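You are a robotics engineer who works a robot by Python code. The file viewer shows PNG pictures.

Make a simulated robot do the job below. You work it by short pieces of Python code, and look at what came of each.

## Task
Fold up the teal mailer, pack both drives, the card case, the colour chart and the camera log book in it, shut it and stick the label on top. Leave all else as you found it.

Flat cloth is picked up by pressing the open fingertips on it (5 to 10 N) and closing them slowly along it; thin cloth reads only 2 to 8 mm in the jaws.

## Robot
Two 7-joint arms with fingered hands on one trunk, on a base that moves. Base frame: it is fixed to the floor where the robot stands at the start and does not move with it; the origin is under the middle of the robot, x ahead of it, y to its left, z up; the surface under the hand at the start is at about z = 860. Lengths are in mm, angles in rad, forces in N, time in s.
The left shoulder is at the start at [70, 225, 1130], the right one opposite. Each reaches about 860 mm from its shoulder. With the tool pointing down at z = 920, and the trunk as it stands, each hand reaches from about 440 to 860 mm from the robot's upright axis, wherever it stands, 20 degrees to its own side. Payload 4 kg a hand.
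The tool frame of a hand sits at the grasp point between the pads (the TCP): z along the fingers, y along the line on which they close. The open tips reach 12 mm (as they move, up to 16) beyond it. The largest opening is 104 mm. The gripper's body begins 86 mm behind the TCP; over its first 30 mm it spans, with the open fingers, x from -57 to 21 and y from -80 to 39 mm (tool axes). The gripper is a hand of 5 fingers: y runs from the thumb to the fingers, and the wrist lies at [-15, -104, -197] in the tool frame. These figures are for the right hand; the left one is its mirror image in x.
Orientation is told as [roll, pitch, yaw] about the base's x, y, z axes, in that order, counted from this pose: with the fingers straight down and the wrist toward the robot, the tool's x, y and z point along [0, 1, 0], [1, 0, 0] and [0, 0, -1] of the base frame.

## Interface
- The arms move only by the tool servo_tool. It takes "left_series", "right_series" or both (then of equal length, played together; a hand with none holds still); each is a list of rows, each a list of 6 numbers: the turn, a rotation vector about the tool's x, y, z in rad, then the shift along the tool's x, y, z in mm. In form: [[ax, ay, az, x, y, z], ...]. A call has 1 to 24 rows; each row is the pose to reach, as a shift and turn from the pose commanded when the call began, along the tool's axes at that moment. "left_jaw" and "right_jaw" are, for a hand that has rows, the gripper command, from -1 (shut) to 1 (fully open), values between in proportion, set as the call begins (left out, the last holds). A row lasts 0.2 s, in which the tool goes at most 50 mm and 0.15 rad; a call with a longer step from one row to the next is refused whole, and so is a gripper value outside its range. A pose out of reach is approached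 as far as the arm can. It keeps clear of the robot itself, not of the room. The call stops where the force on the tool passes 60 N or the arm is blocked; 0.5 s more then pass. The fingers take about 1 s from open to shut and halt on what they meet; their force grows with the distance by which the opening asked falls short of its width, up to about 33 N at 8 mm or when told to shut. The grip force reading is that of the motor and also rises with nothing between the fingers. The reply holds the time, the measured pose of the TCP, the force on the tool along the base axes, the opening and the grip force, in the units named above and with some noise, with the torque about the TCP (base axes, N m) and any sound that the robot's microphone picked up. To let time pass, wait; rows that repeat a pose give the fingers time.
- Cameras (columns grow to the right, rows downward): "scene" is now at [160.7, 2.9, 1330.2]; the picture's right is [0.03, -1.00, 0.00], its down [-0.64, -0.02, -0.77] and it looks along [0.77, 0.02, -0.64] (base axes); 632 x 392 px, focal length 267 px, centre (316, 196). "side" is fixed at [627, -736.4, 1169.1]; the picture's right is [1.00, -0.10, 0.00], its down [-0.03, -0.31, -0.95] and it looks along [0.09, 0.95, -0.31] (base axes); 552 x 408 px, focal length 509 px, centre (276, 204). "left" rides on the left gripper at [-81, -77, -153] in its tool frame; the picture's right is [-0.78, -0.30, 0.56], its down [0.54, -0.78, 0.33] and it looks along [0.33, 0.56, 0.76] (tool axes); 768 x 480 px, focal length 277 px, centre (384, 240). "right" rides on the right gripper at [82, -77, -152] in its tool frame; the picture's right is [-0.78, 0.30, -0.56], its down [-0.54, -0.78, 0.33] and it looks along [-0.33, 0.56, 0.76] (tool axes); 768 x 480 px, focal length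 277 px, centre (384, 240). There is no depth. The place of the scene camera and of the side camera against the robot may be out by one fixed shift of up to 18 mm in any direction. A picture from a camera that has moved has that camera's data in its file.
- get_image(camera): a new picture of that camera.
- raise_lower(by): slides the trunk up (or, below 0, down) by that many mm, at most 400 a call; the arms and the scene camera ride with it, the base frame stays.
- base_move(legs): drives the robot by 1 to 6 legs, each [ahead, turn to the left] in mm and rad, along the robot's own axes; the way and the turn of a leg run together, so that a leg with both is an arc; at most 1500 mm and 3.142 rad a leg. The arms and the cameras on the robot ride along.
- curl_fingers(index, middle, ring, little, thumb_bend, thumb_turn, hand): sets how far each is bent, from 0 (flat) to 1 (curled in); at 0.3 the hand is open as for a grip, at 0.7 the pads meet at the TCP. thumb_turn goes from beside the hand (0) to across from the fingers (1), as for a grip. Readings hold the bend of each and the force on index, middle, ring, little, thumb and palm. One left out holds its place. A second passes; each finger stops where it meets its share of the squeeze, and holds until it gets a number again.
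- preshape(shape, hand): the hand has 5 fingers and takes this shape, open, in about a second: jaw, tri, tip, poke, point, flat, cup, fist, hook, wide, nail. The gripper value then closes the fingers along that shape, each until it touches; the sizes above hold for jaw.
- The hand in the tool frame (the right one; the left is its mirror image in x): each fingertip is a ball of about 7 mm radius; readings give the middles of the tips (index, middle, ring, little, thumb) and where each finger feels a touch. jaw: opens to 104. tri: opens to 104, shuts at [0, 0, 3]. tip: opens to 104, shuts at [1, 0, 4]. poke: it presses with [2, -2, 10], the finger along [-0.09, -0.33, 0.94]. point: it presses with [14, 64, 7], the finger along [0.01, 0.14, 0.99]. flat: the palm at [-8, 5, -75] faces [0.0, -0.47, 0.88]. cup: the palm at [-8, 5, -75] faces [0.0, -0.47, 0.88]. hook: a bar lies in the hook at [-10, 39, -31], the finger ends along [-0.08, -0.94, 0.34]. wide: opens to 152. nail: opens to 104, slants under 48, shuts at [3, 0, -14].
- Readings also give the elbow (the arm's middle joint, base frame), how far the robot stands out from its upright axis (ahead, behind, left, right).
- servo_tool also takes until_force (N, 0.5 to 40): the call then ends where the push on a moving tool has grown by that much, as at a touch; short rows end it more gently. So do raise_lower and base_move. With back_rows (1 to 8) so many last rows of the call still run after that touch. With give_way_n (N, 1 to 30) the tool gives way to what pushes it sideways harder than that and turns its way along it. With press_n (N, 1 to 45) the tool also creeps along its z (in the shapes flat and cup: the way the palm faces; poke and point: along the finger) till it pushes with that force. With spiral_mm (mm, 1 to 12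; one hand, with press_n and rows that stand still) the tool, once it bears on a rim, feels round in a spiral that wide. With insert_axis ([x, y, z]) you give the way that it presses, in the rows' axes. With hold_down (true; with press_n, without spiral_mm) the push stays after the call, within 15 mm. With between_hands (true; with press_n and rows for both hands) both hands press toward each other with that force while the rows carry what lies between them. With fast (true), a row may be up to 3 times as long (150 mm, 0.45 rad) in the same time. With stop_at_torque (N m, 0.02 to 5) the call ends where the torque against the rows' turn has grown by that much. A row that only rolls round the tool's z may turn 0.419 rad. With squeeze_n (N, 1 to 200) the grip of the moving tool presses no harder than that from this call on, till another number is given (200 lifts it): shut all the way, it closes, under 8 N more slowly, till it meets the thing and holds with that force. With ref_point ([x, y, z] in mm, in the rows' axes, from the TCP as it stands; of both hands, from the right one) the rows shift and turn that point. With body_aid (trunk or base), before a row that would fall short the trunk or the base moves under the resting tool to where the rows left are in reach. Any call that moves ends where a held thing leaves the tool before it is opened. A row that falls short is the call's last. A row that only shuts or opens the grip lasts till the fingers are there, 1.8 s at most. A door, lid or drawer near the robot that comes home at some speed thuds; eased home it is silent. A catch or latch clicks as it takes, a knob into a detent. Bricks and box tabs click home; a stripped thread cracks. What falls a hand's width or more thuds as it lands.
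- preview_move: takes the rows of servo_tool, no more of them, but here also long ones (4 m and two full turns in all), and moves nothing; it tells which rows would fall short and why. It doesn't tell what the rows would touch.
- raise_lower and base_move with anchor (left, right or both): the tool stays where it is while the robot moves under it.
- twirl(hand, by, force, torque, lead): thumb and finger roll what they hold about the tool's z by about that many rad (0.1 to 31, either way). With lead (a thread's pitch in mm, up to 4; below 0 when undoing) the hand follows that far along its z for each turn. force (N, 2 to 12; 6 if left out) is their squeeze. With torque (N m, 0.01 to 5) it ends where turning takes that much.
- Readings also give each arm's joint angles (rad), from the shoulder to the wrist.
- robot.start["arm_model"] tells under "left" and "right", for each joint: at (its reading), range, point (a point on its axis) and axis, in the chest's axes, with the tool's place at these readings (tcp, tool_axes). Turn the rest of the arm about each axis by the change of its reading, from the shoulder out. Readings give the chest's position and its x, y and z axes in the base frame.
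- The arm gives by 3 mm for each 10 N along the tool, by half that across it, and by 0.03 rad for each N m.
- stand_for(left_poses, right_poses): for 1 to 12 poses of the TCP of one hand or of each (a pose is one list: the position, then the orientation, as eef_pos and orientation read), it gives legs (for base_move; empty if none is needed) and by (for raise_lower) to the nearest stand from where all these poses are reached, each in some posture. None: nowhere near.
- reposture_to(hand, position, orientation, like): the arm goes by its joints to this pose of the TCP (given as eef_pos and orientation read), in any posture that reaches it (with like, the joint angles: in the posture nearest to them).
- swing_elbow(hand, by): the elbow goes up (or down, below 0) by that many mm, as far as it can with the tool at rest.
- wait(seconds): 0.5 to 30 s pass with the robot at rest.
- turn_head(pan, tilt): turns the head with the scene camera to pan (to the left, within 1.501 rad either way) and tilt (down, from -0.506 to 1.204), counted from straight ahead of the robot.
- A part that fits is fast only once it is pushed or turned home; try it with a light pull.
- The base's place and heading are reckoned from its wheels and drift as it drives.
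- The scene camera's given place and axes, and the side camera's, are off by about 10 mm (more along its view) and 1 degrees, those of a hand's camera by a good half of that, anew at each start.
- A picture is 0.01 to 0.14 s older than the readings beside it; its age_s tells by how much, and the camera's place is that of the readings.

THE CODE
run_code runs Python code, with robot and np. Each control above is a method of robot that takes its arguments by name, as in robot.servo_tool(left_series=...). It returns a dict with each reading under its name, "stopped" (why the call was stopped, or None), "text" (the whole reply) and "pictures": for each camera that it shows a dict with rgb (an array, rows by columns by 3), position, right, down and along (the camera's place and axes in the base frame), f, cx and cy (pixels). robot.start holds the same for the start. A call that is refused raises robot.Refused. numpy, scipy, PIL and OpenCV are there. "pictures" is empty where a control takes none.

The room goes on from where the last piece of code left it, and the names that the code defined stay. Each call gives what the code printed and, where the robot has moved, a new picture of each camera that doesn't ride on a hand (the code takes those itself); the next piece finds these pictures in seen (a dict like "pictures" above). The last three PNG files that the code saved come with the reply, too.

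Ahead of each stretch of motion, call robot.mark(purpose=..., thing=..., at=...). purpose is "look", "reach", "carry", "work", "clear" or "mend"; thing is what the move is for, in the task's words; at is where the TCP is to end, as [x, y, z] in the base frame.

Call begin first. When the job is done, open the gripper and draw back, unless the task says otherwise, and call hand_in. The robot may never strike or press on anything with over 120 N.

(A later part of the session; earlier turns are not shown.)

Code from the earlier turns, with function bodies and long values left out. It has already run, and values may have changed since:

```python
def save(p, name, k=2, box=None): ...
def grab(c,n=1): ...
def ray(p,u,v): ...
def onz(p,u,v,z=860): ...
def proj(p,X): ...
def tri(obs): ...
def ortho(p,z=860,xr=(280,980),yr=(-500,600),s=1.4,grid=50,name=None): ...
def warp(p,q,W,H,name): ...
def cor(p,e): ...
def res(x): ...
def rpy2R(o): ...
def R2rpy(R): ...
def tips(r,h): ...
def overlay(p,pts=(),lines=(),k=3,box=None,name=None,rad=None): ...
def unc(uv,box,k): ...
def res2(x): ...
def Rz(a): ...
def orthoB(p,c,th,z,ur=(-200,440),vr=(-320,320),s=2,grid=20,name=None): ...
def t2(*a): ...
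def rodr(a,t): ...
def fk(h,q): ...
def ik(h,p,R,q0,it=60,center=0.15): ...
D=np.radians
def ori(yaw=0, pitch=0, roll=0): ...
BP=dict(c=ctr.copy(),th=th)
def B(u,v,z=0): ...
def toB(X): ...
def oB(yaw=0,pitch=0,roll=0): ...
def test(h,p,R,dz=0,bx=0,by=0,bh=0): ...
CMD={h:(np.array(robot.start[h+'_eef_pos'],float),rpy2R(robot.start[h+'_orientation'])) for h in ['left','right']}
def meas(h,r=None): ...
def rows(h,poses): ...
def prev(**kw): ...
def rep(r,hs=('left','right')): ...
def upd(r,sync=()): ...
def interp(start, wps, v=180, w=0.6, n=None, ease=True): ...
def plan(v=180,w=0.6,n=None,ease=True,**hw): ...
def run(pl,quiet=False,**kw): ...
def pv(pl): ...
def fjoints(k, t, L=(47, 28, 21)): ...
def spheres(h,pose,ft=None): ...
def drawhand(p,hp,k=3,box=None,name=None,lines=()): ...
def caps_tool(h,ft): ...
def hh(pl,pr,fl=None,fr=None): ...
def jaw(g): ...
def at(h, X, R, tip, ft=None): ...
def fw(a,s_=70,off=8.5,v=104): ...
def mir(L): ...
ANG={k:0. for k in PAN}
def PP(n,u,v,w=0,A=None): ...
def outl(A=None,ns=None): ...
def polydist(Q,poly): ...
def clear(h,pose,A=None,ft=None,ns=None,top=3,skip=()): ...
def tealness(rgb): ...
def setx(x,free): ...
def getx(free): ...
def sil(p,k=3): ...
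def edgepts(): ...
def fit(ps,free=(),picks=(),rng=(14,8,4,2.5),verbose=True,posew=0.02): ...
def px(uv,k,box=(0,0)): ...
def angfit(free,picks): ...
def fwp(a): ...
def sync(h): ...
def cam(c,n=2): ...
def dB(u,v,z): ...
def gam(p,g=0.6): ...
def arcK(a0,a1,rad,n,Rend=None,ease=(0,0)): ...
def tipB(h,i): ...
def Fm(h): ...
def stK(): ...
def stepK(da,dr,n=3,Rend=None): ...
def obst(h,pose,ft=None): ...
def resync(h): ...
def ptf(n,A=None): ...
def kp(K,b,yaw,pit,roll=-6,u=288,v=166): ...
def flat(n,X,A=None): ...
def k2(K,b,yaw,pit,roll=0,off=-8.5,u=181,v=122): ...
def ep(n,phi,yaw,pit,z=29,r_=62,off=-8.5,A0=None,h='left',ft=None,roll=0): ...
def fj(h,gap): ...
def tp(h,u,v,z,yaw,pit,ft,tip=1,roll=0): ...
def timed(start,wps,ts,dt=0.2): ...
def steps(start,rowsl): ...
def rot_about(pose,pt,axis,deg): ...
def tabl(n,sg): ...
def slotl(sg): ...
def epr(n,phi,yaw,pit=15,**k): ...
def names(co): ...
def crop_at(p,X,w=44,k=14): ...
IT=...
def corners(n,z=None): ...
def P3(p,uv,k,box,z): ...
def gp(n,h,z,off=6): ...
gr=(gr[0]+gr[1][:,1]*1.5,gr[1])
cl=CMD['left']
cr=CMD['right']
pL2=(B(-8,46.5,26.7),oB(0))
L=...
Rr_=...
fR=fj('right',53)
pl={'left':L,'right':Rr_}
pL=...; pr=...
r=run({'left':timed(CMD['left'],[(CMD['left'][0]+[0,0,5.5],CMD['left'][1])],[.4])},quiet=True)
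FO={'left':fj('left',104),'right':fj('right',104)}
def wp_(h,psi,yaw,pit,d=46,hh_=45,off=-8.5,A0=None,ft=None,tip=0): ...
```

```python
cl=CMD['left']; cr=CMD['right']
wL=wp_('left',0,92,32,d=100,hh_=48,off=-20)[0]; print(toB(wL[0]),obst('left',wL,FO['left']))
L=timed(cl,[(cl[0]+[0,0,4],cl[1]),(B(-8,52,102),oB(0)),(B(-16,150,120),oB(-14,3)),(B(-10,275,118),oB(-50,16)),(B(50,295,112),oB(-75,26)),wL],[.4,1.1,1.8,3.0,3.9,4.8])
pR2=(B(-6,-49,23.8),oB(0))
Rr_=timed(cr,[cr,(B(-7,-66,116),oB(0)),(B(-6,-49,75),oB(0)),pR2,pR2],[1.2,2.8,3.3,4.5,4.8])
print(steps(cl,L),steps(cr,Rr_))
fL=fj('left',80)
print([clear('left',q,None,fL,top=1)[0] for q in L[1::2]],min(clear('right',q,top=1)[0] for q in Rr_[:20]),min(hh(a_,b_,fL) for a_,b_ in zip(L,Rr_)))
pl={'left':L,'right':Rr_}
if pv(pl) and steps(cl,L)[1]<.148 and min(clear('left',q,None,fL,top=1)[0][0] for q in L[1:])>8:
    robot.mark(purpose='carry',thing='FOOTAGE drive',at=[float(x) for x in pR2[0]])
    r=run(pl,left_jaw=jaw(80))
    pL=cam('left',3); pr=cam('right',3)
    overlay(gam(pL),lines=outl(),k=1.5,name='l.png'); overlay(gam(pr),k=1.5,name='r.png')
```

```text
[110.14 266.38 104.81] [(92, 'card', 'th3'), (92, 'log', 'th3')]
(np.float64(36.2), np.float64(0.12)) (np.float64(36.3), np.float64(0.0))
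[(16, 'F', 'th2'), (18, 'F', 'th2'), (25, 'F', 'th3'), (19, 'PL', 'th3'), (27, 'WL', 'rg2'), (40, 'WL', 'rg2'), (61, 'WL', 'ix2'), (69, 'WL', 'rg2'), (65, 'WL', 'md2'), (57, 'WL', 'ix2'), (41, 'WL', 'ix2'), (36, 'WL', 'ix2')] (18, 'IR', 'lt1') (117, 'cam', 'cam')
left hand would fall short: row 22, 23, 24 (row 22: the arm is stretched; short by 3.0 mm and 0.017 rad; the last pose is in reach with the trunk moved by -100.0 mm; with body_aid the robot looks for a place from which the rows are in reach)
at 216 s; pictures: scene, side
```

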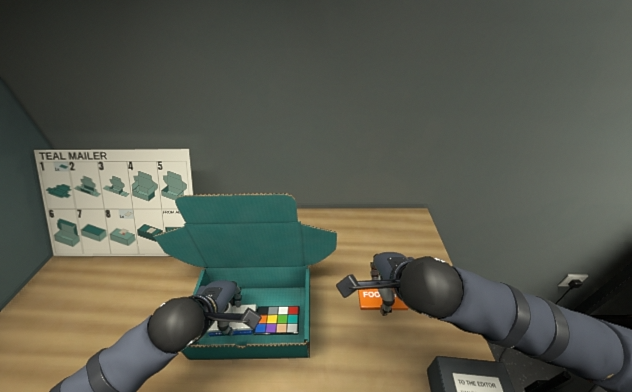

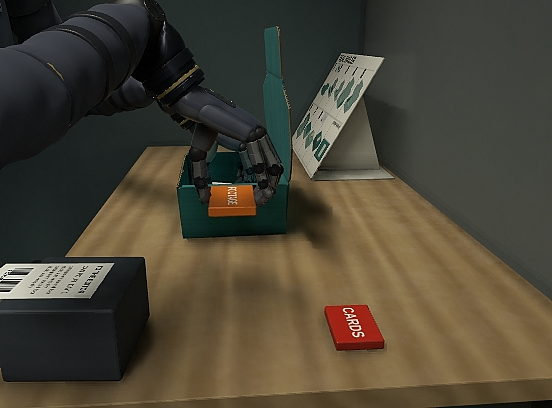

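```python
wL=wp_('left',0,80,22,d=88,hh_=48,off=-22,ft=fL)[0]; print(toB(wL[0]),obst('left',wL,fL),clear('left',wL,None,fL))
L=timed(cl,[(cl[0]+[0,0,4],cl[1]),(B(-8,52,102),oB(0)),(B(-16,150,120),oB(-12,2)),(B(-5,262,118),oB(-45,11)),(B(55,272,114),oB(-66,18)),wL],[.4,1.1,1.8,3.0,3.9,4.8])
print(steps(cl,L),[clear('left',q,None,fL,top=1)[0] for q in L[9::2]])
pl={'left':L,'right':Rr_}
if pv(pl) and steps(cl,L)[1]<.148 and min(clear('left',q,None,fL,top=1)[0][0] for q in L[1:])>8:
    robot.mark(purpose='carry',thing='FOOTAGE drive',at=[float(x) for x in pR2[0]])
    r=run(pl,left_jaw=jaw(80))
    pL=cam('left',3); pr=cam('right',3)
    overlay(gam(pL),lines=outl(),k=1.5,name='l.png'); overlay(gam(pr),k=1.5,name='r.png')
```

```text
[102.28 249.2  121.74] [(96, 'card', 'lt3'), (101, 'log', 'th3')] [(18, 'WL', 'ix2'), (82, 'lid', 'ix2'), (85, 'SL', 'ix3')]
(np.float64(36.4), np.float64(0.109)) [(27, 'WL', 'rg2'), (37, 'WL', 'rg2'), (51, 'WL', 'ix2'), (53, 'WL', 'md2'), (39, 'WL', 'ix2'), (29, 'WL', 'ix2'), (18, 'WL', 'ix2'), (18, 'WL', 'ix2')]
every row is in reach
t 221.1 stopped: None
L B [101.2 248.  121.7] rpy [ -0.1 -21.8 -79. ] F(B) [0.5 0.3 0.2] gap 78.8 ff [0.0, 0.0, 0.0, 0.0, 0.0, 0.0] q [ 0.7  0.9 -0.4  0.9  2.  -1.6 -1.6]
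R B [ -3.9 -50.5  23.9] rpy [-0.1  0.   1.3] F(B) [ 0.9 -0.2  2.4] gap 49.1 ff [8.0, 4.3, 1.8, 0.0, 13.5, 0.1] q [ 0.7  0.  -1.4  1.6  0.1 -1.6  1.4]
  > right_touch: [[6.6, 26.4, 4.8], [-11.0, 24.8, 3.4], [-26.8, 24.8, -0.1], -, [0.2, -30.3, 2.2]]
  > left joints allow a turn about the tool's z of: [0.698, -4.538]
  > right joints allow a turn about the tool's z of: [0.524, -3.142]
at 221 s; pictures: scene, side, l.png, r.png
```

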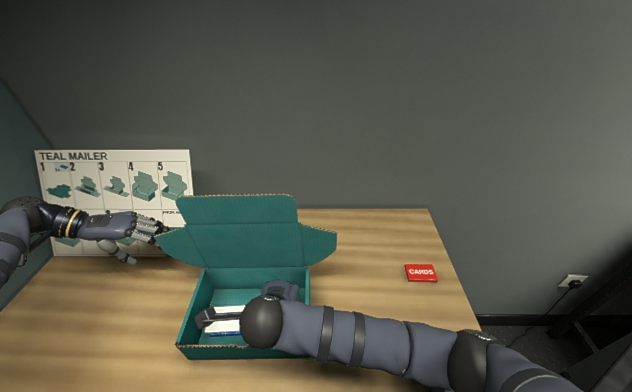

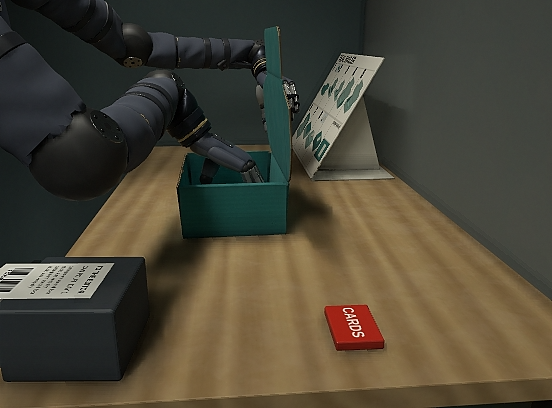

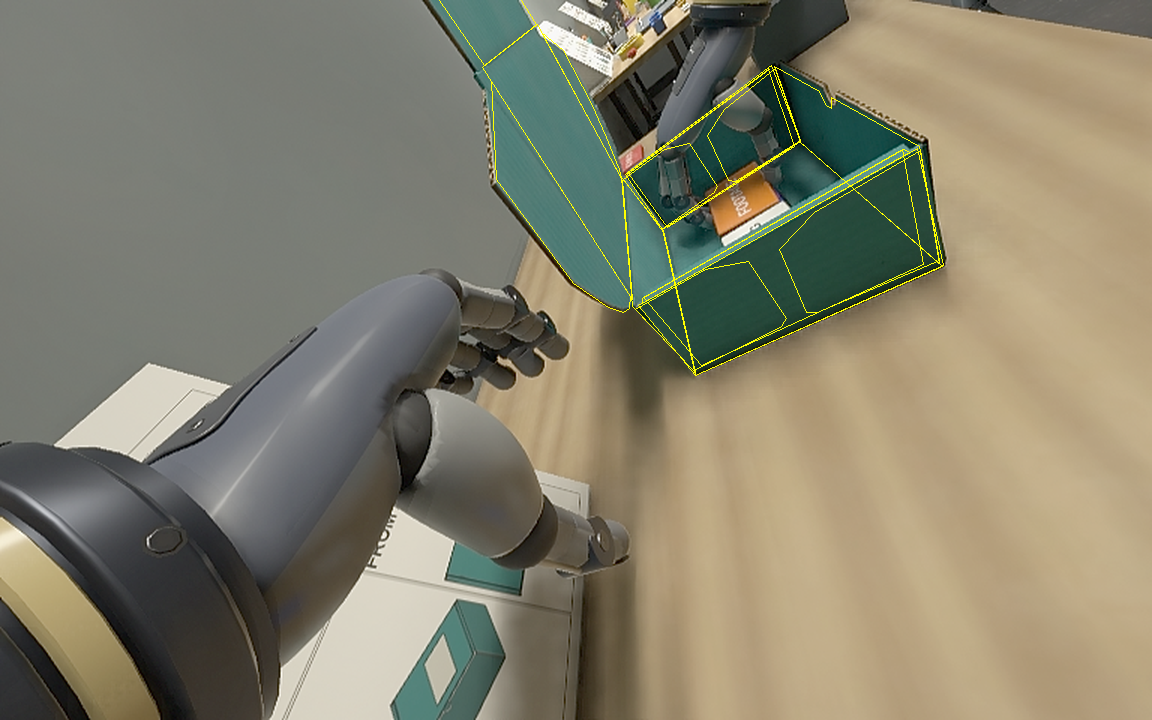

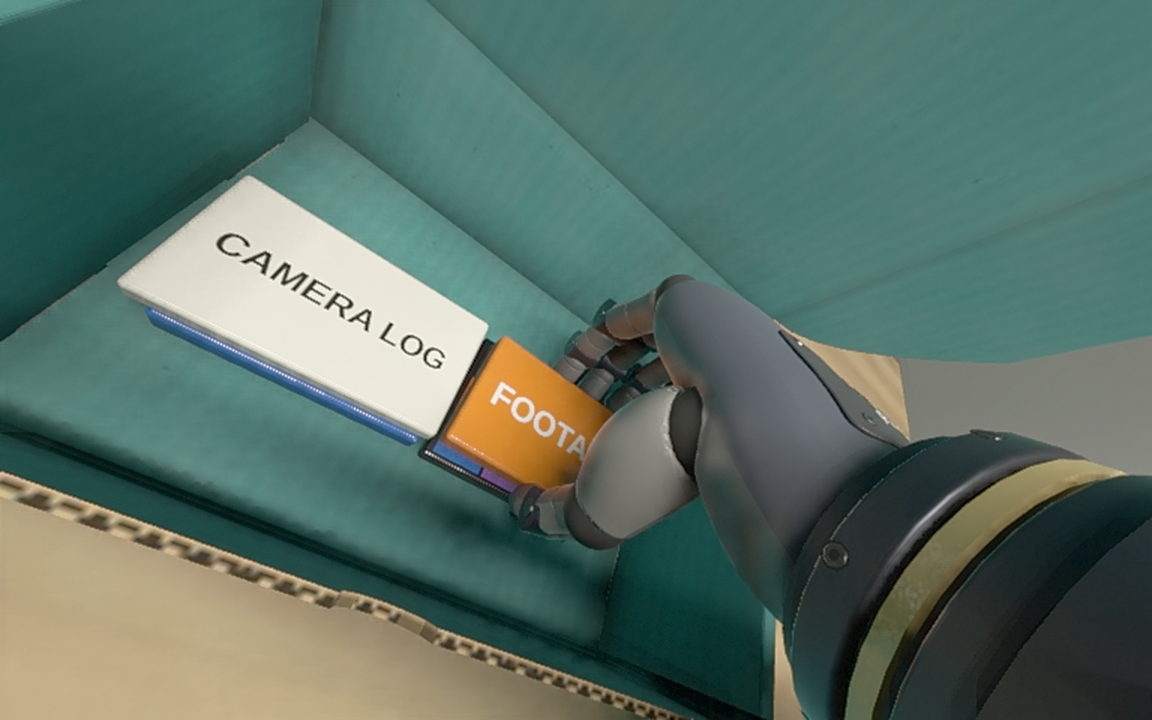

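```python
print('log',[toB(P3(pr,uv,1.5,(0,0),881.5)).round(1) for uv in ((250,176),(117,283),(490,325),(425,440))],'footage',[toB(P3(pr,uv,1.5,(0,0),882.5)).round(1) for uv in ((503,337),(445,435))])
IT['cards'].update(c=np.array([758.,-261.5]),a=1)
gr=gp('cards','right',11.5,off=7); cr=CMD['right']
Rr_=timed(cr,[(cr[0]+[0,0,2],cr[1]),(B(-8,-55,102),oB(0)),(B(-10,-150,118),oB(0)),(np.array([672,-170,962.]),oB(0)),(gr[0]+[0,0,32],gr[1])],[.4,1.1,1.7,2.7,3.8])
fR=fj('right',70); print(steps(cr,Rr_),[clear('right',q,None,fR,top=1)[0] for q in Rr_[1::2]])
if pv({'right':Rr_}):
    robot.mark(purpose='reach',thing='card case',at=[float(x) for x in gr[0]])
    r=run({'right':Rr_},right_jaw=jaw(70))
    pr=cam('right',3); ps=cam('scene'); ln=[corners('cards')]
    overlay(gam(pr),lines=ln,k=4,box=(250,180,500,420),name='r.png'); overlay(ps,lines=ln+outl(),k=3,box=(80,180,460,380),name='s.png')
```

```text
log [array([ 20.9, 102.3,  21.5]), array([-35.8, 100.1,  21.5]), array([25.3, -0.6, 21.5]), array([-34.6,  -0.4,  21.5])] footage [array([23.1, -8.3, 22.5]), array([-29.7,  -6. ,  22.5])]
(np.float64(40.6), np.float64(0.002)) [(9, 'base', 'md3'), (18, 'IR', 'lt3'), (27, 'lid', 'rg1'), (18, 'PR', 'ix3'), (25, 'WR', 'ix1'), (75, 'WR', 'ix1'), (84, 'table', 'md3'), (58, 'table', 'md3'), (33, 'table', 'md3')]
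every row is in reach
t 226.8 stopped: None
R B [ 116.4 -412.3   42.8] rpy [-0.2  0.1  0.9] F(B) [0.4 0.8 1.1] gap 70.3 ff [0.0, 0.0, 0.1, 0.0, 0.0, 0.1] q [ 0.7  0.9 -1.   1.7  0.6 -1.   0.9]
  > right joints allow a turn about the tool's z of: [2.618, -3.142]
at 227 s; pictures: scene, side, r.png, s.png
```

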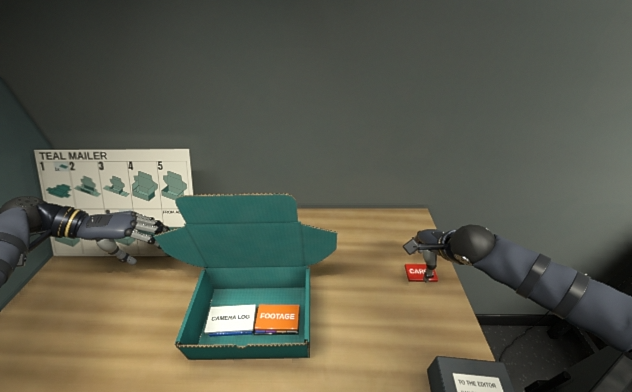

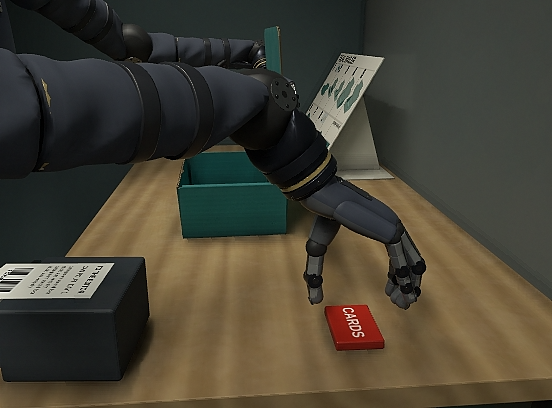

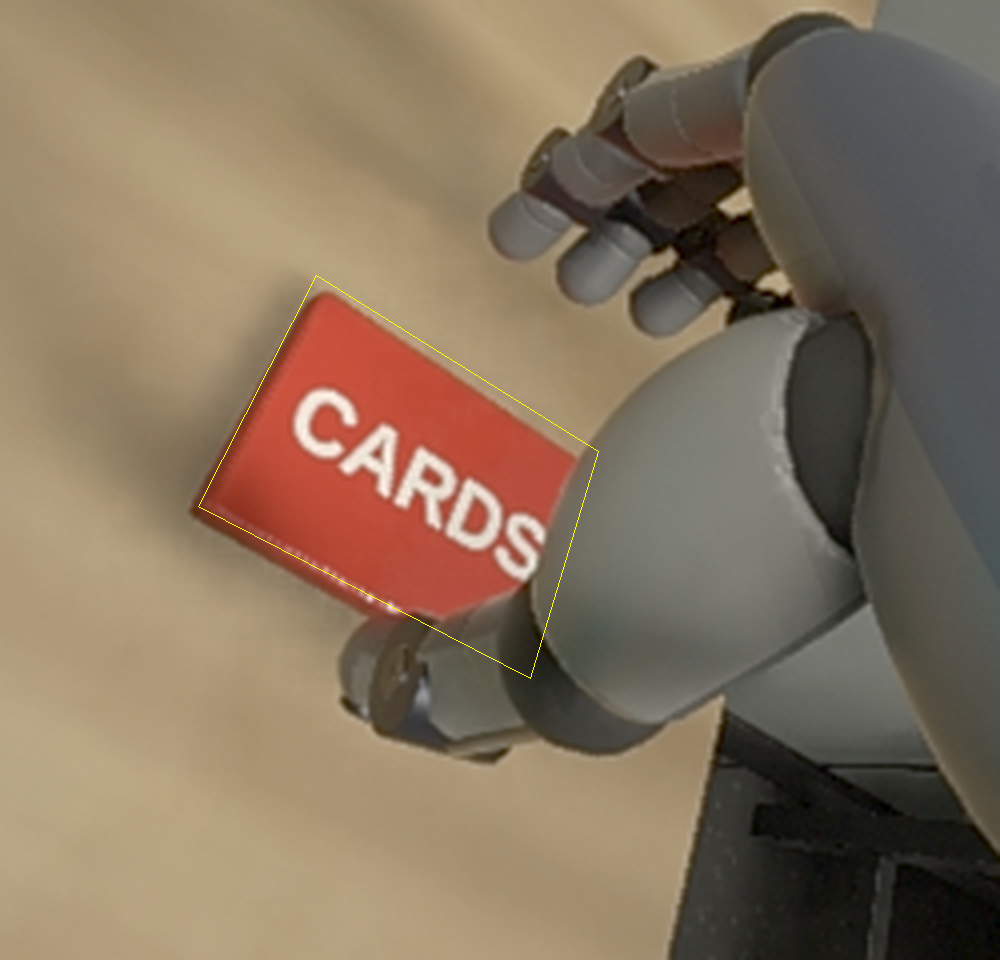

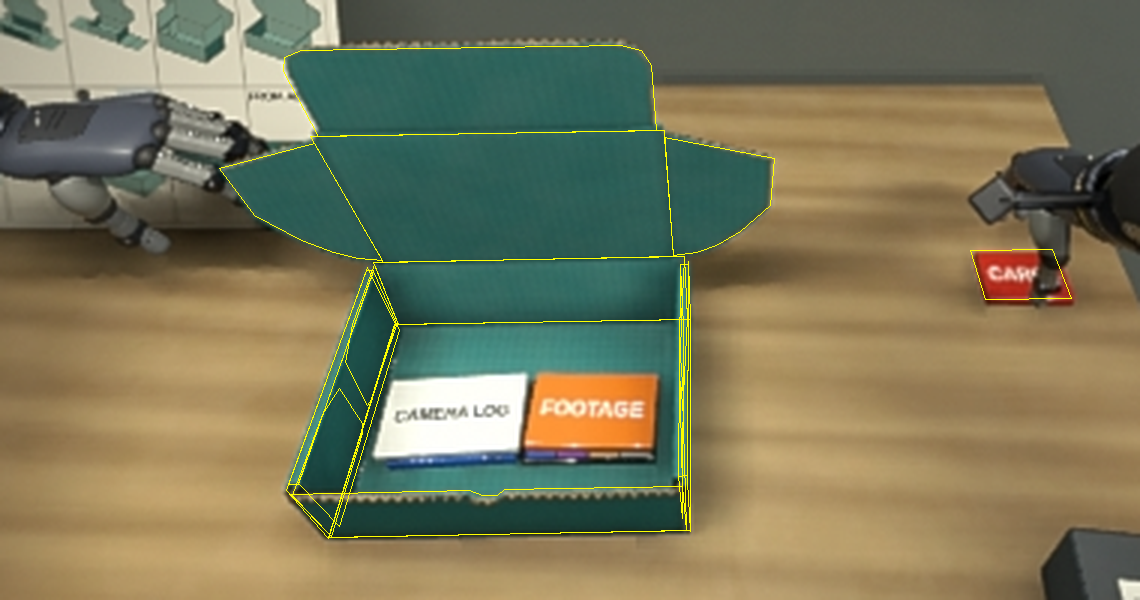

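```python
IT['cards'].update(c=np.array([757.,-263]),a=1,w=48)
gr=gp('cards','right',11.3,off=7)
r=run({'right':timed(CMD['right'],[gr],[1.0])},quiet=True); print(Fm('right'),r['right_finger forces'])
r=run({'right':[gr]},right_jaw=-1,squeeze_n=14)
if 40<r['right_finger_gap']<52:
    cr=CMD['right']; pR2=(B(-3,-47,34.5),oB(0))
    Rr_=timed(cr,[(cr[0]+[-3,3,30],cr[1]),(np.array([668,-175,960.]),oB(0)),(B(-8,-170,118),oB(0)),(B(-5,-62,116),oB(0)),(B(-3,-47,80),oB(0)),pR2],[.6,1.6,2.7,3.4,3.9,4.8])
    print(steps(cr,Rr_),[clear('right',q,top=1)[0] for q in Rr_[7::2]])
    if pv({'right':Rr_}):
        robot.mark(purpose='carry',thing='card case',at=[float(x) for x in pR2[0]])
        r=run({'right':Rr_})
    pr=cam('right',3); pL=cam('left',3)
    overlay(gam(pr),k=1.5,name='r.png'); overlay(gam(pL),k=4,box=(380,20,660,260),name='l.png')
```

```text
[-0.5   0.01  1.7 ] [0.0, 1.5, 0.1, 0.0, 0.0, 0.0]
t 229.2 stopped: None
R B [ 114.1 -413.2   11.6] rpy [-0.2  0.   0.9] F(B) [-0.  -0.4  1.9] gap 48.5 ff [2.1, 0.3, 0.3, 0.1, 1.5, 0.0] q [ 0.7  0.8 -1.   1.7  0.5 -1.   0.9]
  > left_mean force: [0.05, 0.12, 0.07]
  > right_mean force: [0.38, -0.19, 1.45]
  > right_touch: [[6.4, 27.0, 7.0], [-7.0, 27.9, 12.3], [-27.7, 22.4, 0.7], -, [-0.7, -28.0, 4.3]]
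  > right joints allow a turn about the tool's z of: [2.967, -2.443]
(np.float64(37.2), np.float64(0.002)) [(89, 'table', 'ix3'), (75, 'WR', 'ix1'), (31, 'WR', 'ix1'), (27, 'WR', 'rg1'), (25, 'WR', 'rg1'), (25, 'lid', 'rg1'), (23, 'IR', 'lt3'), (20, 'IR', 'lt2'), (19, 'IR', 'lt1')]
every row is in reach
t 234.3 stopped: None
R B [ -1.6 -48.2  34.9] rpy [ 0.  -0.1  1.4] F(B) [-0.3  0.2  2.1] gap 43.1 ff [6.9, 4.4, 2.2, 0.0, 13.5, 0.0] q [ 0.7  0.  -1.4  1.7  0.1 -1.6  1.4]
  > right_touch: [[6.2, 23.1, 4.0], [-10.5, 22.1, 3.2], [-27.0, 20.6, 0.6], -, [0.2, -28.1, 3.4]]
  > right joints allow a turn about the tool's z of: [0.524, -3.142]
at 234 s; pictures: scene, side, r.png, l.png
```

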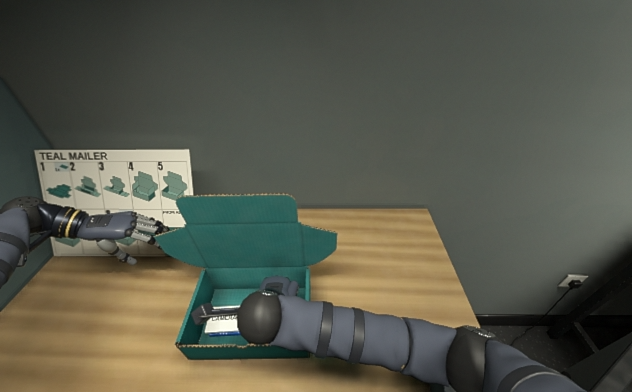

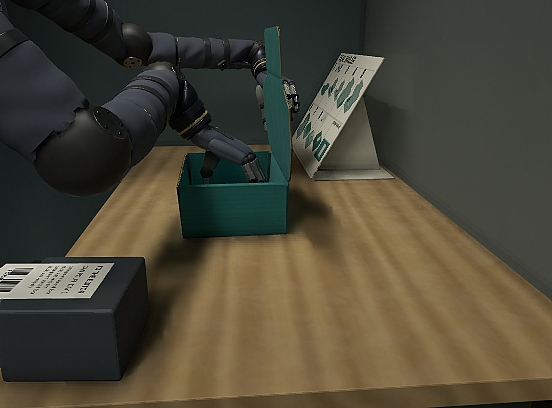

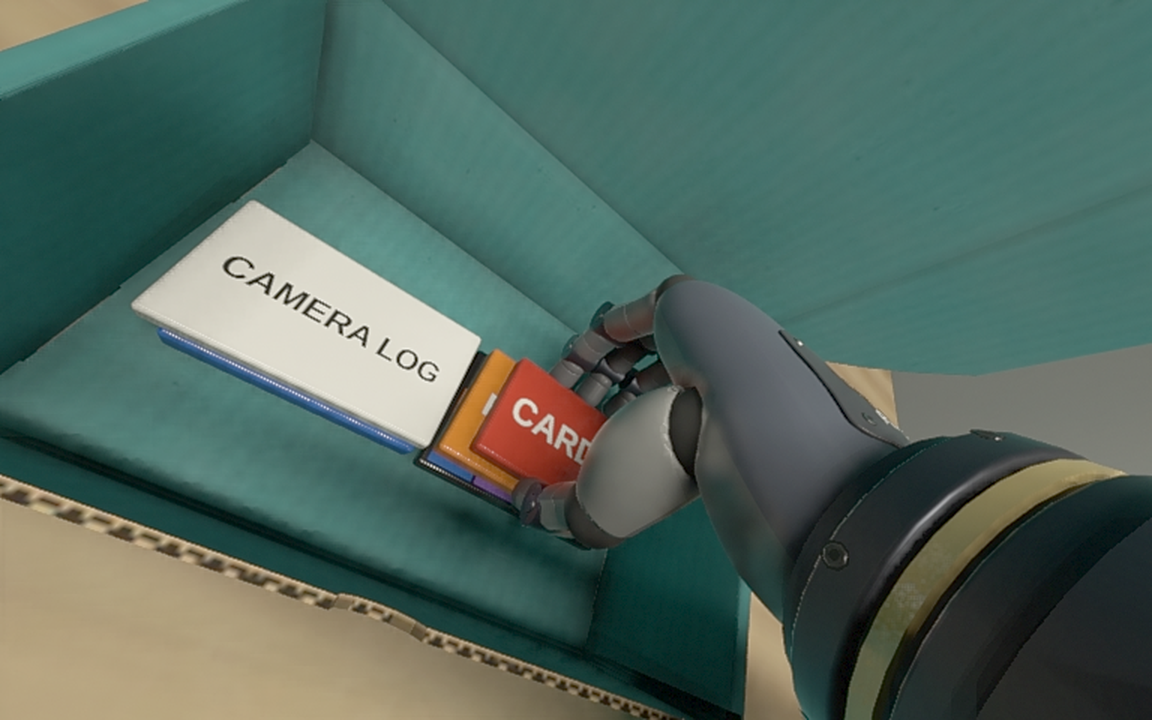

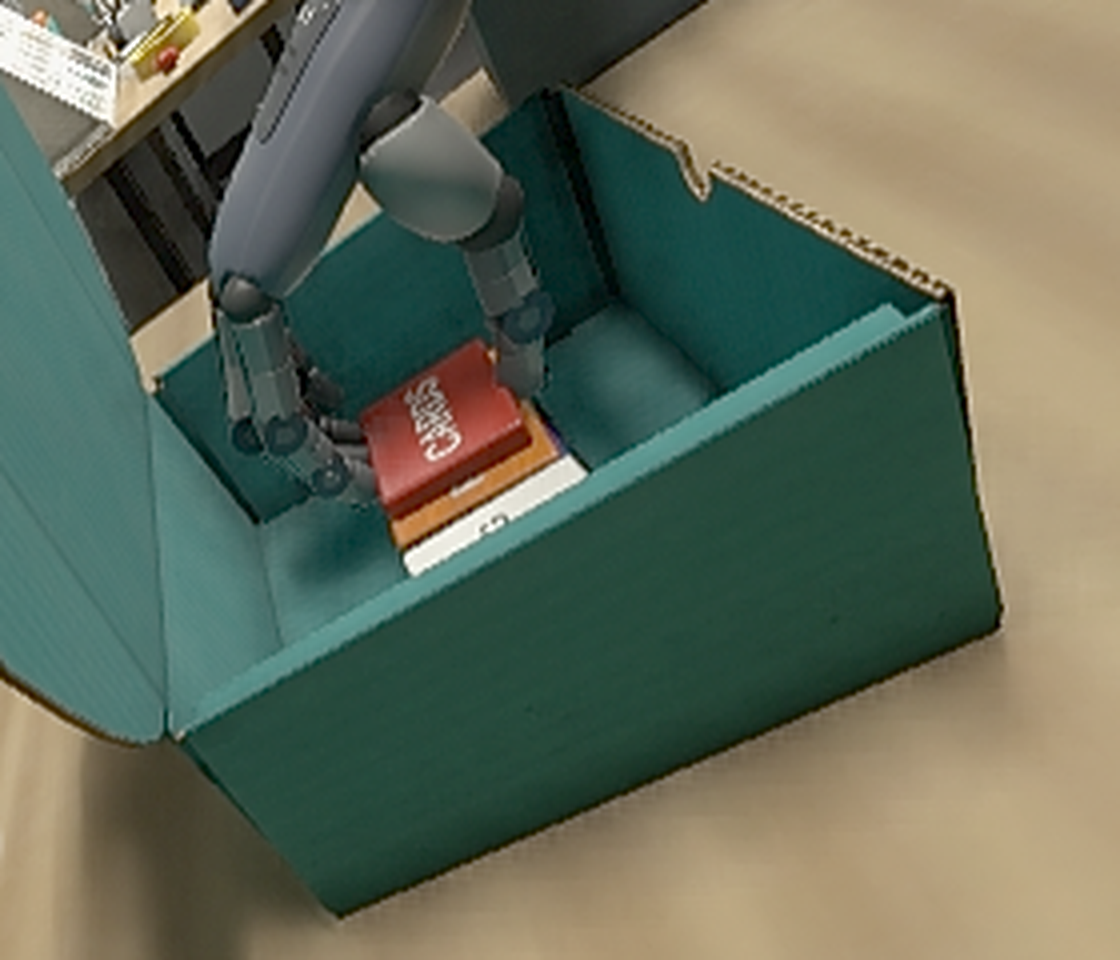

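```python
ps=cam('scene',3); pd=cam('side',3); fit([ps,pd],['K','lid','tuck'])
cl=CMD['left']; cr=CMD['right']; fL=np.array(r['left_fingertips'])
hR=(B(-7,-45,3.5),oB(0))
Rr_=timed(cr,[(cr[0]+[0,0,1],cr[1]),(B(-7,-45,18),oB(0)),hR,hR],[.8,1.3,1.9,4.8])
seq=[wp_('left',psi,yaw,pit,d=d_,hh_=h_,off=o_,ft=fL) for psi,yaw,pit,d_,h_,o_ in ((0,80,22,52,44,-15),(0,80,22,50,44,-8.5),(30,78,22,50,44,-8.5),(60,72,23,50,44,-8.5),(90,62,25,50,45,-8.5),(113,54,25,50,46,-8.5),(132,47,25,50,47,-8.5))]
for p,A in seq[2:]: print(A['WL'],clear('left',p,A,fL,top=3,skip=['ix3']),hh(p,hR,fL,fj('right',88))[0])
L=timed(cl,[cl]+[s_[0] for s_ in seq]+[seq[-1][0]],[.6,1.7,2.0,2.55,3.05,3.55,4.0,4.6,4.8])
print(steps(cl,L),clear('right',(hR[0]+[0,0,10],hR[1]),None,fj('right',88),top=4))
pl={'left':L,'right':Rr_}
if pv(pl):
    robot.mark(purpose='work',thing='teal mailer, fold the left lid wing in',at=[float(x) for x in L[-1][0]])
    r=run(pl,right_jaw=jaw(88))
    ANG['WL']=130
    ps=cam('scene',3); pd=cam('side',3); pr=cam('right',3); pL=cam('left',3)
    fit([ps,pd,pL],['K','lid']); print(flat('WL',tips(r,'left')[0]))
    overlay(ps,lines=outl(),k=4,box=(130,170,370,370),name='s.png'); overlay(gam(pr),lines=outl(),k=1.5,name='r.png'); overlay(gam(pL),lines=outl(),k=1.5,name='l.png')
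```

```text
fit [632.5 153.2   1.3] {'K': 87.0, 'lid': 7.5, 'tuck': -0.0} n [210, 159] med 0.3 picks []
30 [(-1, 'WL', 'ix2'), (39, 'lid', 'ix2'), (49, 'PL', 'md3')] 167
60 [(-1, 'WL', 'ix2'), (34, 'lid', 'rg2'), (40, 'PL', 'md3')] 141
90 [(-1, 'WL', 'ix2'), (22, 'lid', 'rg2'), (32, 'PL', 'md3')] 118
113 [(-2, 'WL', 'ix2'), (14, 'lid', 'rg2'), (34, 'IL', 'md3')] 105
132 [(-2, 'WL', 'ix2'), (8, 'lid', 'lt3'), (20, 'PL', 'th3')] 98
(np.float64(13.7), np.float64(0.076)) [(-2, 'base', 'md3'), (0, 'table', 'md3'), (13, 'F', 'th2'), (20, 'IR', 'lt1')]
every row is in reach
!! lag right [-0.3  0.1  9.7]
t 240.6 stopped: None
L B [ 11.5 123.4 111.7] rpy [  0.  -25.3 -45.7] F(B) [ 0.1  3.  -0.7] gap 78.4 ff [0.1, 2.8, 0.0, 0.0, 0.0, 0.0] q [-0.2  1.2 -0.2  2.   1.9 -0.4 -0.9]
R B [ -7.3 -44.9  13.2] rpy [-0.1 -1.   1.2] F(B) [-4.2 -4.  20.3] gap 88.6 ff [0.0, 13.2, 0.0, 0.0, 7.2, 0.1] q [ 0.7  0.  -1.4  1.6  0.  -1.6  1.4]
  > left_touch: [-, [11.7, 64.2, -6.8], -, -, -]
  > right_touch: [-, [-9.0, 53.2, 12.0], -, -, [2.5, -58.1, 10.0]]
  > left joints allow a turn about the tool's z of: [2.967, 0.0]
  > right joints allow a turn about the tool's z of: [0.524, -2.967]
  > heard: click, click
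fit [633.1 153.6   0.9] {'K': 86.1, 'lid': 4.6} n [172, 139, 132] med 0.32 picks []
[210.19 172.24 -11.52]
at 241 s; pictures: scene, side, s.png, r.png, l.png
```

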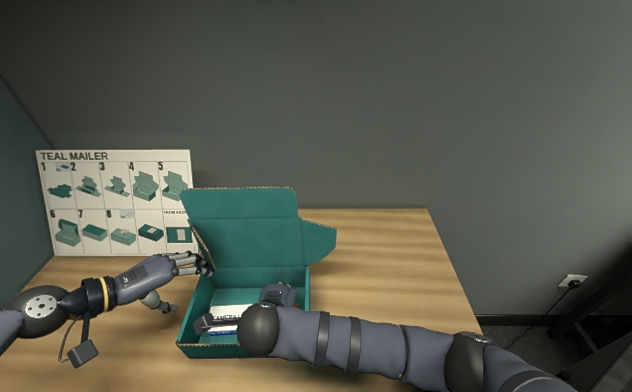

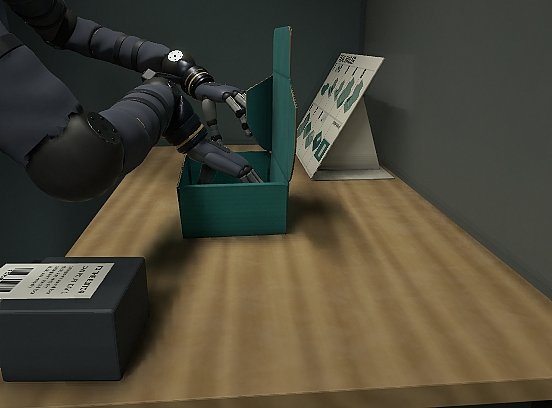

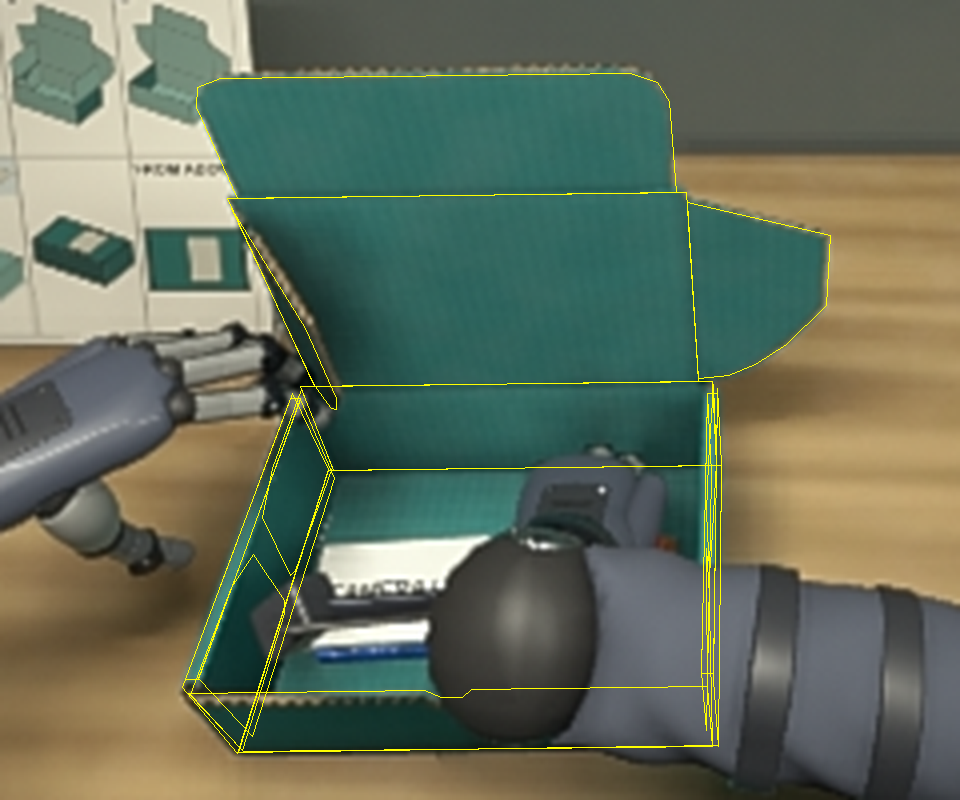

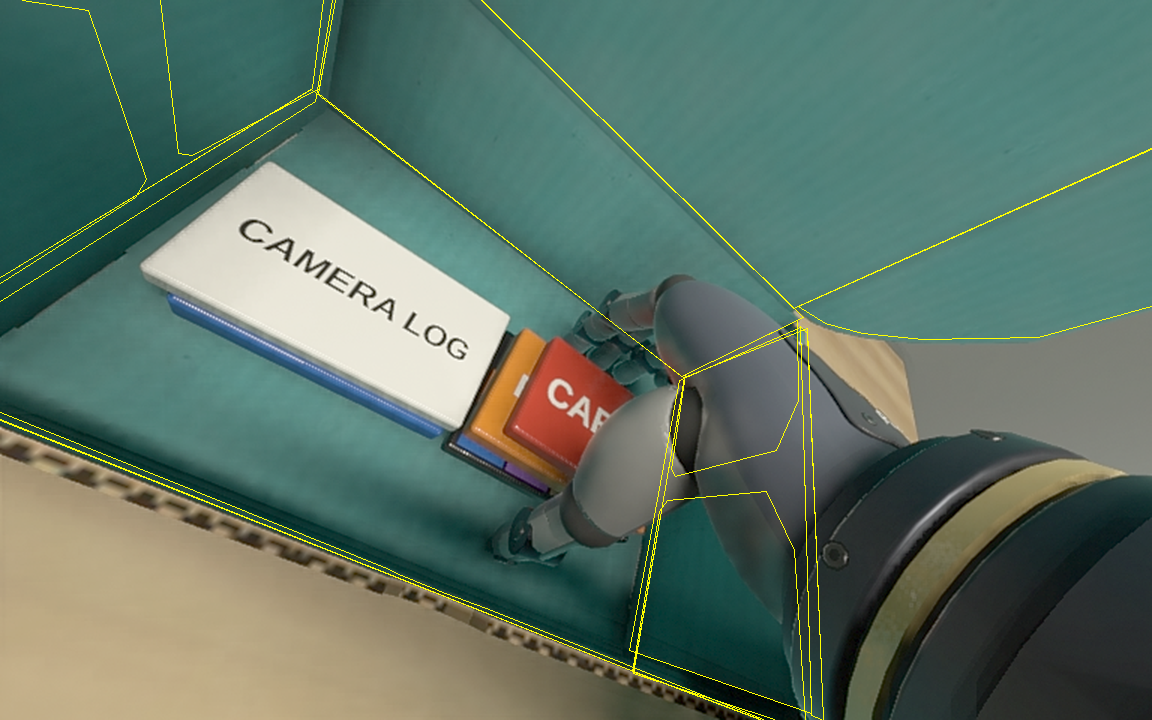

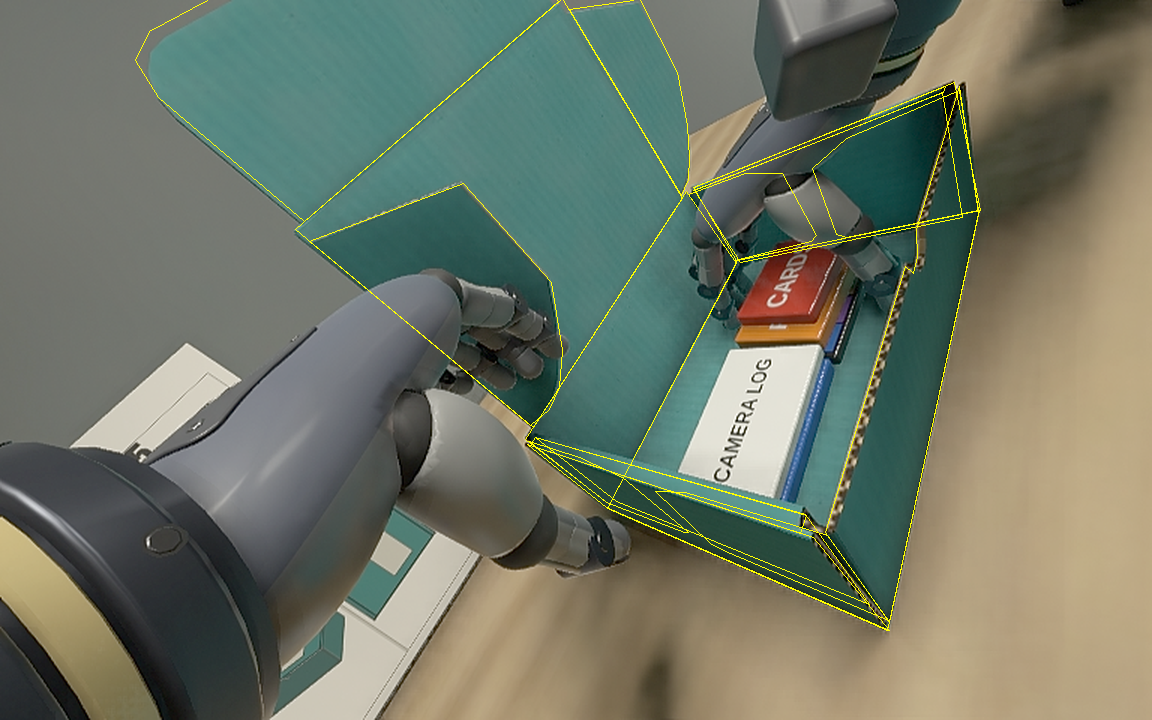

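```python
cl=CMD['left']; off=cl[0]-seq[-1][0][0]
ANG.update(K=87,lid=7.5); BP.update(c=np.array([632.5,153.2]),th=D(1.3))
sq=[wp_('left',psi,yaw,pit,d=50,hh_=h_,ft=fL)[0] for psi,yaw,pit,h_ in ((138,46,25,48),(115,50,25,47),(92,52,25,46),(72,52,25,46))]
L=timed(cl,sq,[.4,.9,1.3,1.6]); print(steps(cl,L))
r=run({'left':L})
ANG['WL']=90
ps=cam('scene',3); pd=cam('side',3); pL=cam('left',3)
fit([ps,pd,pL],['K','lid','WL'])
overlay(ps,lines=outl(),k=6,box=(140,180,280,320),name='s.png'); overlay(gam(pL),lines=outl(),k=1.5,name='l.png')
```

```text
(np.float64(12.4), np.float64(0.036))
t 243.4 stopped: None
L B [ 16.2 178.1 108.8] rpy [  0.1 -25.2 -50.8] F(B) [-1.1 -0.4  0.1] gap 78.8 ff [0.0, 0.1, 0.0, 0.0, 0.0, 0.0] q [-0.2  1.2 -0.1  1.8  2.2 -0.7 -1.3]
  > right_touch: [-, [-8.7, 52.8, 11.9], -, -, [3.8, -58.1, 10.0]]
  > left joints allow a turn about the tool's z of: [2.618, -0.524]
fit [631.2 152.5   0.9] {'K': 83.6, 'lid': 7.5, 'WL': 92.6} n [184, 140, 142] med 0.52 picks []
at 243 s; pictures: scene, side, s.png, l.png
```

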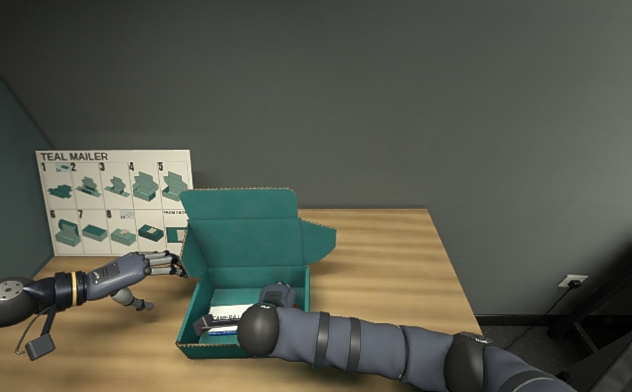

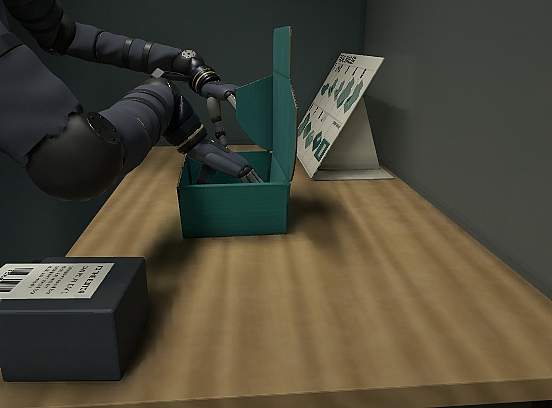

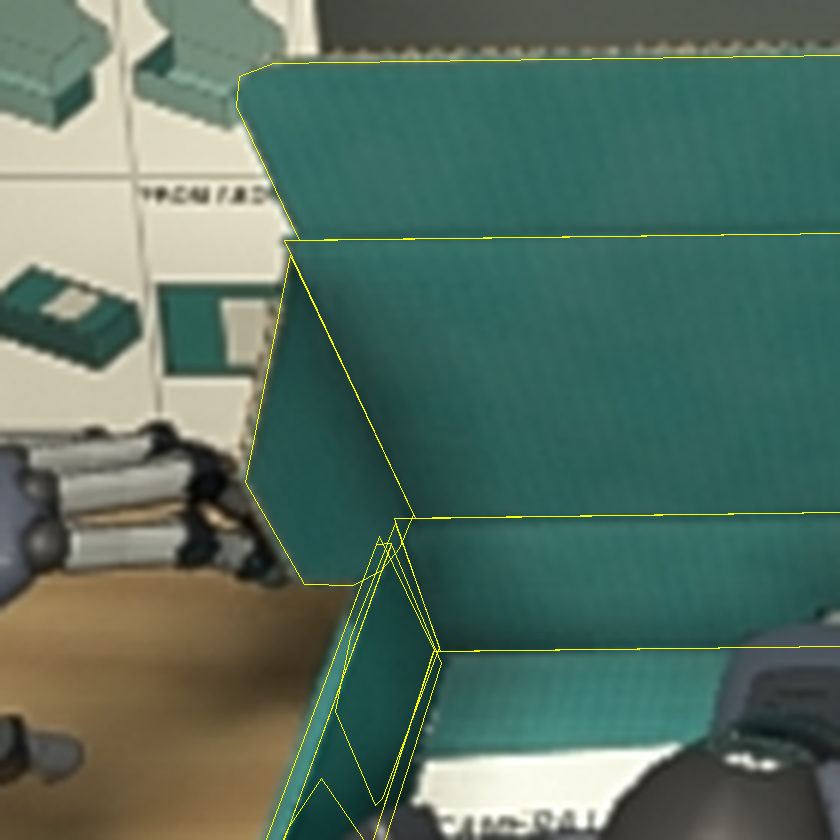

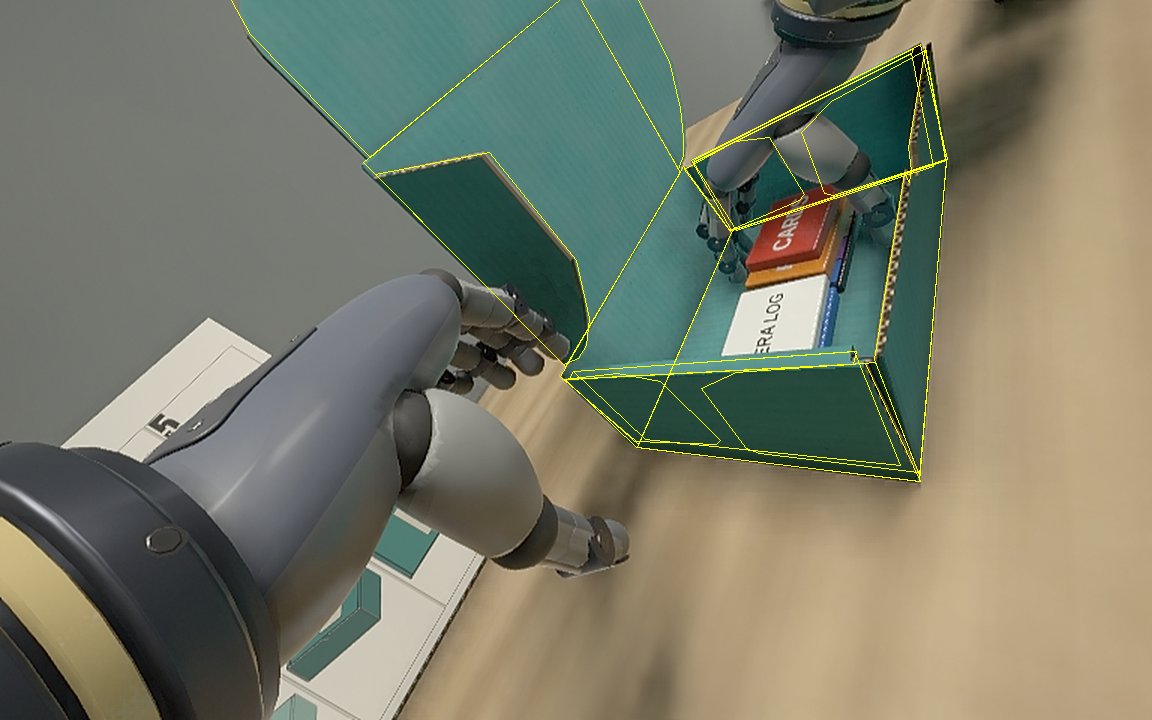

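```python
ANG.update(K=85,lid=6.5,WL=92); BP.update(c=np.array([632.3,153.0]),th=D(1.1))
cl=CMD['left']; cr=CMD['right']; f88={h:fj(h,88) for h in ('left','right')}; fR=fL*[-1,1,1]
hL=(B(-6,36,3.5),oB(0))
wR=wp_('right',0,80,22,d=86,hh_=46,off=-22,ft=fR)[0]
L=timed(cl,[(B(-30,188,116),oB(-35,16)),(B(-72,150,122),oB(-14,6)),(B(-64,60,122),oB(-3,1)),(B(-14,36,108),oB(0)),(B(-6,36,70),oB(0)),(B(-6,36,20),oB(0)),hL],[.7,1.5,2.4,3.1,3.6,4.2,4.8])
Rr_=timed(cr,[(cr[0]+[0,0,16],cr[1]),(B(-8,-52,102),oB(0)),(B(-16,-150,120),oB(12,2)),(B(-5,-262,118),oB(45,11)),(B(55,-272,114),oB(66,18)),wR],[.4,1.1,1.8,3.0,3.9,4.8])
print(steps(cl,L),steps(cr,Rr_))
print([clear('left',q,None,f88['left'],top=1)[0] for q in L[1::2]]); print([clear('right',q,None,f88['right'],top=1)[0] for q in Rr_[1::2]]); print(min(hh(a_,b_,f88['left'],f88['right']) for a_,b_ in zip(L,Rr_)))
pl={'left':L,'right':Rr_}; ok=pv(pl)
```

```text
(np.float64(24.2), np.float64(0.124)) (np.float64(36.1), np.float64(0.109))
[(23, 'WL', 'ix2'), (33, 'WL', 'ix2'), (33, 'WL', 'ix2'), (26, 'WL', 'ix2'), (16, 'WL', 'rg2'), (17, 'WL', 'lt2'), (16, 'WL', 'lt1'), (18, 'F', 'th3'), (16, 'F', 'th2'), (14, 'F', 'th2'), (-4, 'base', 'md3'), (-10, 'table', 'md3')]
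[(4, 'base', 'md3'), (15, 'F', 'th2'), (22, 'F', 'th3'), (20, 'PR', 'th3'), (32, 'WR', 'rg2'), (41, 'WR', 'rg2'), (55, 'WR', 'rg2'), (53, 'WR', 'rg2'), (40, 'WR', 'ix2'), (28, 'WR', 'ix2'), (13, 'WR', 'ix2'), (15, 'WR', 'ix2')]
(101, 'cam', 'cam')
every row is in reach
at 243 s; pictures: scene, side
```

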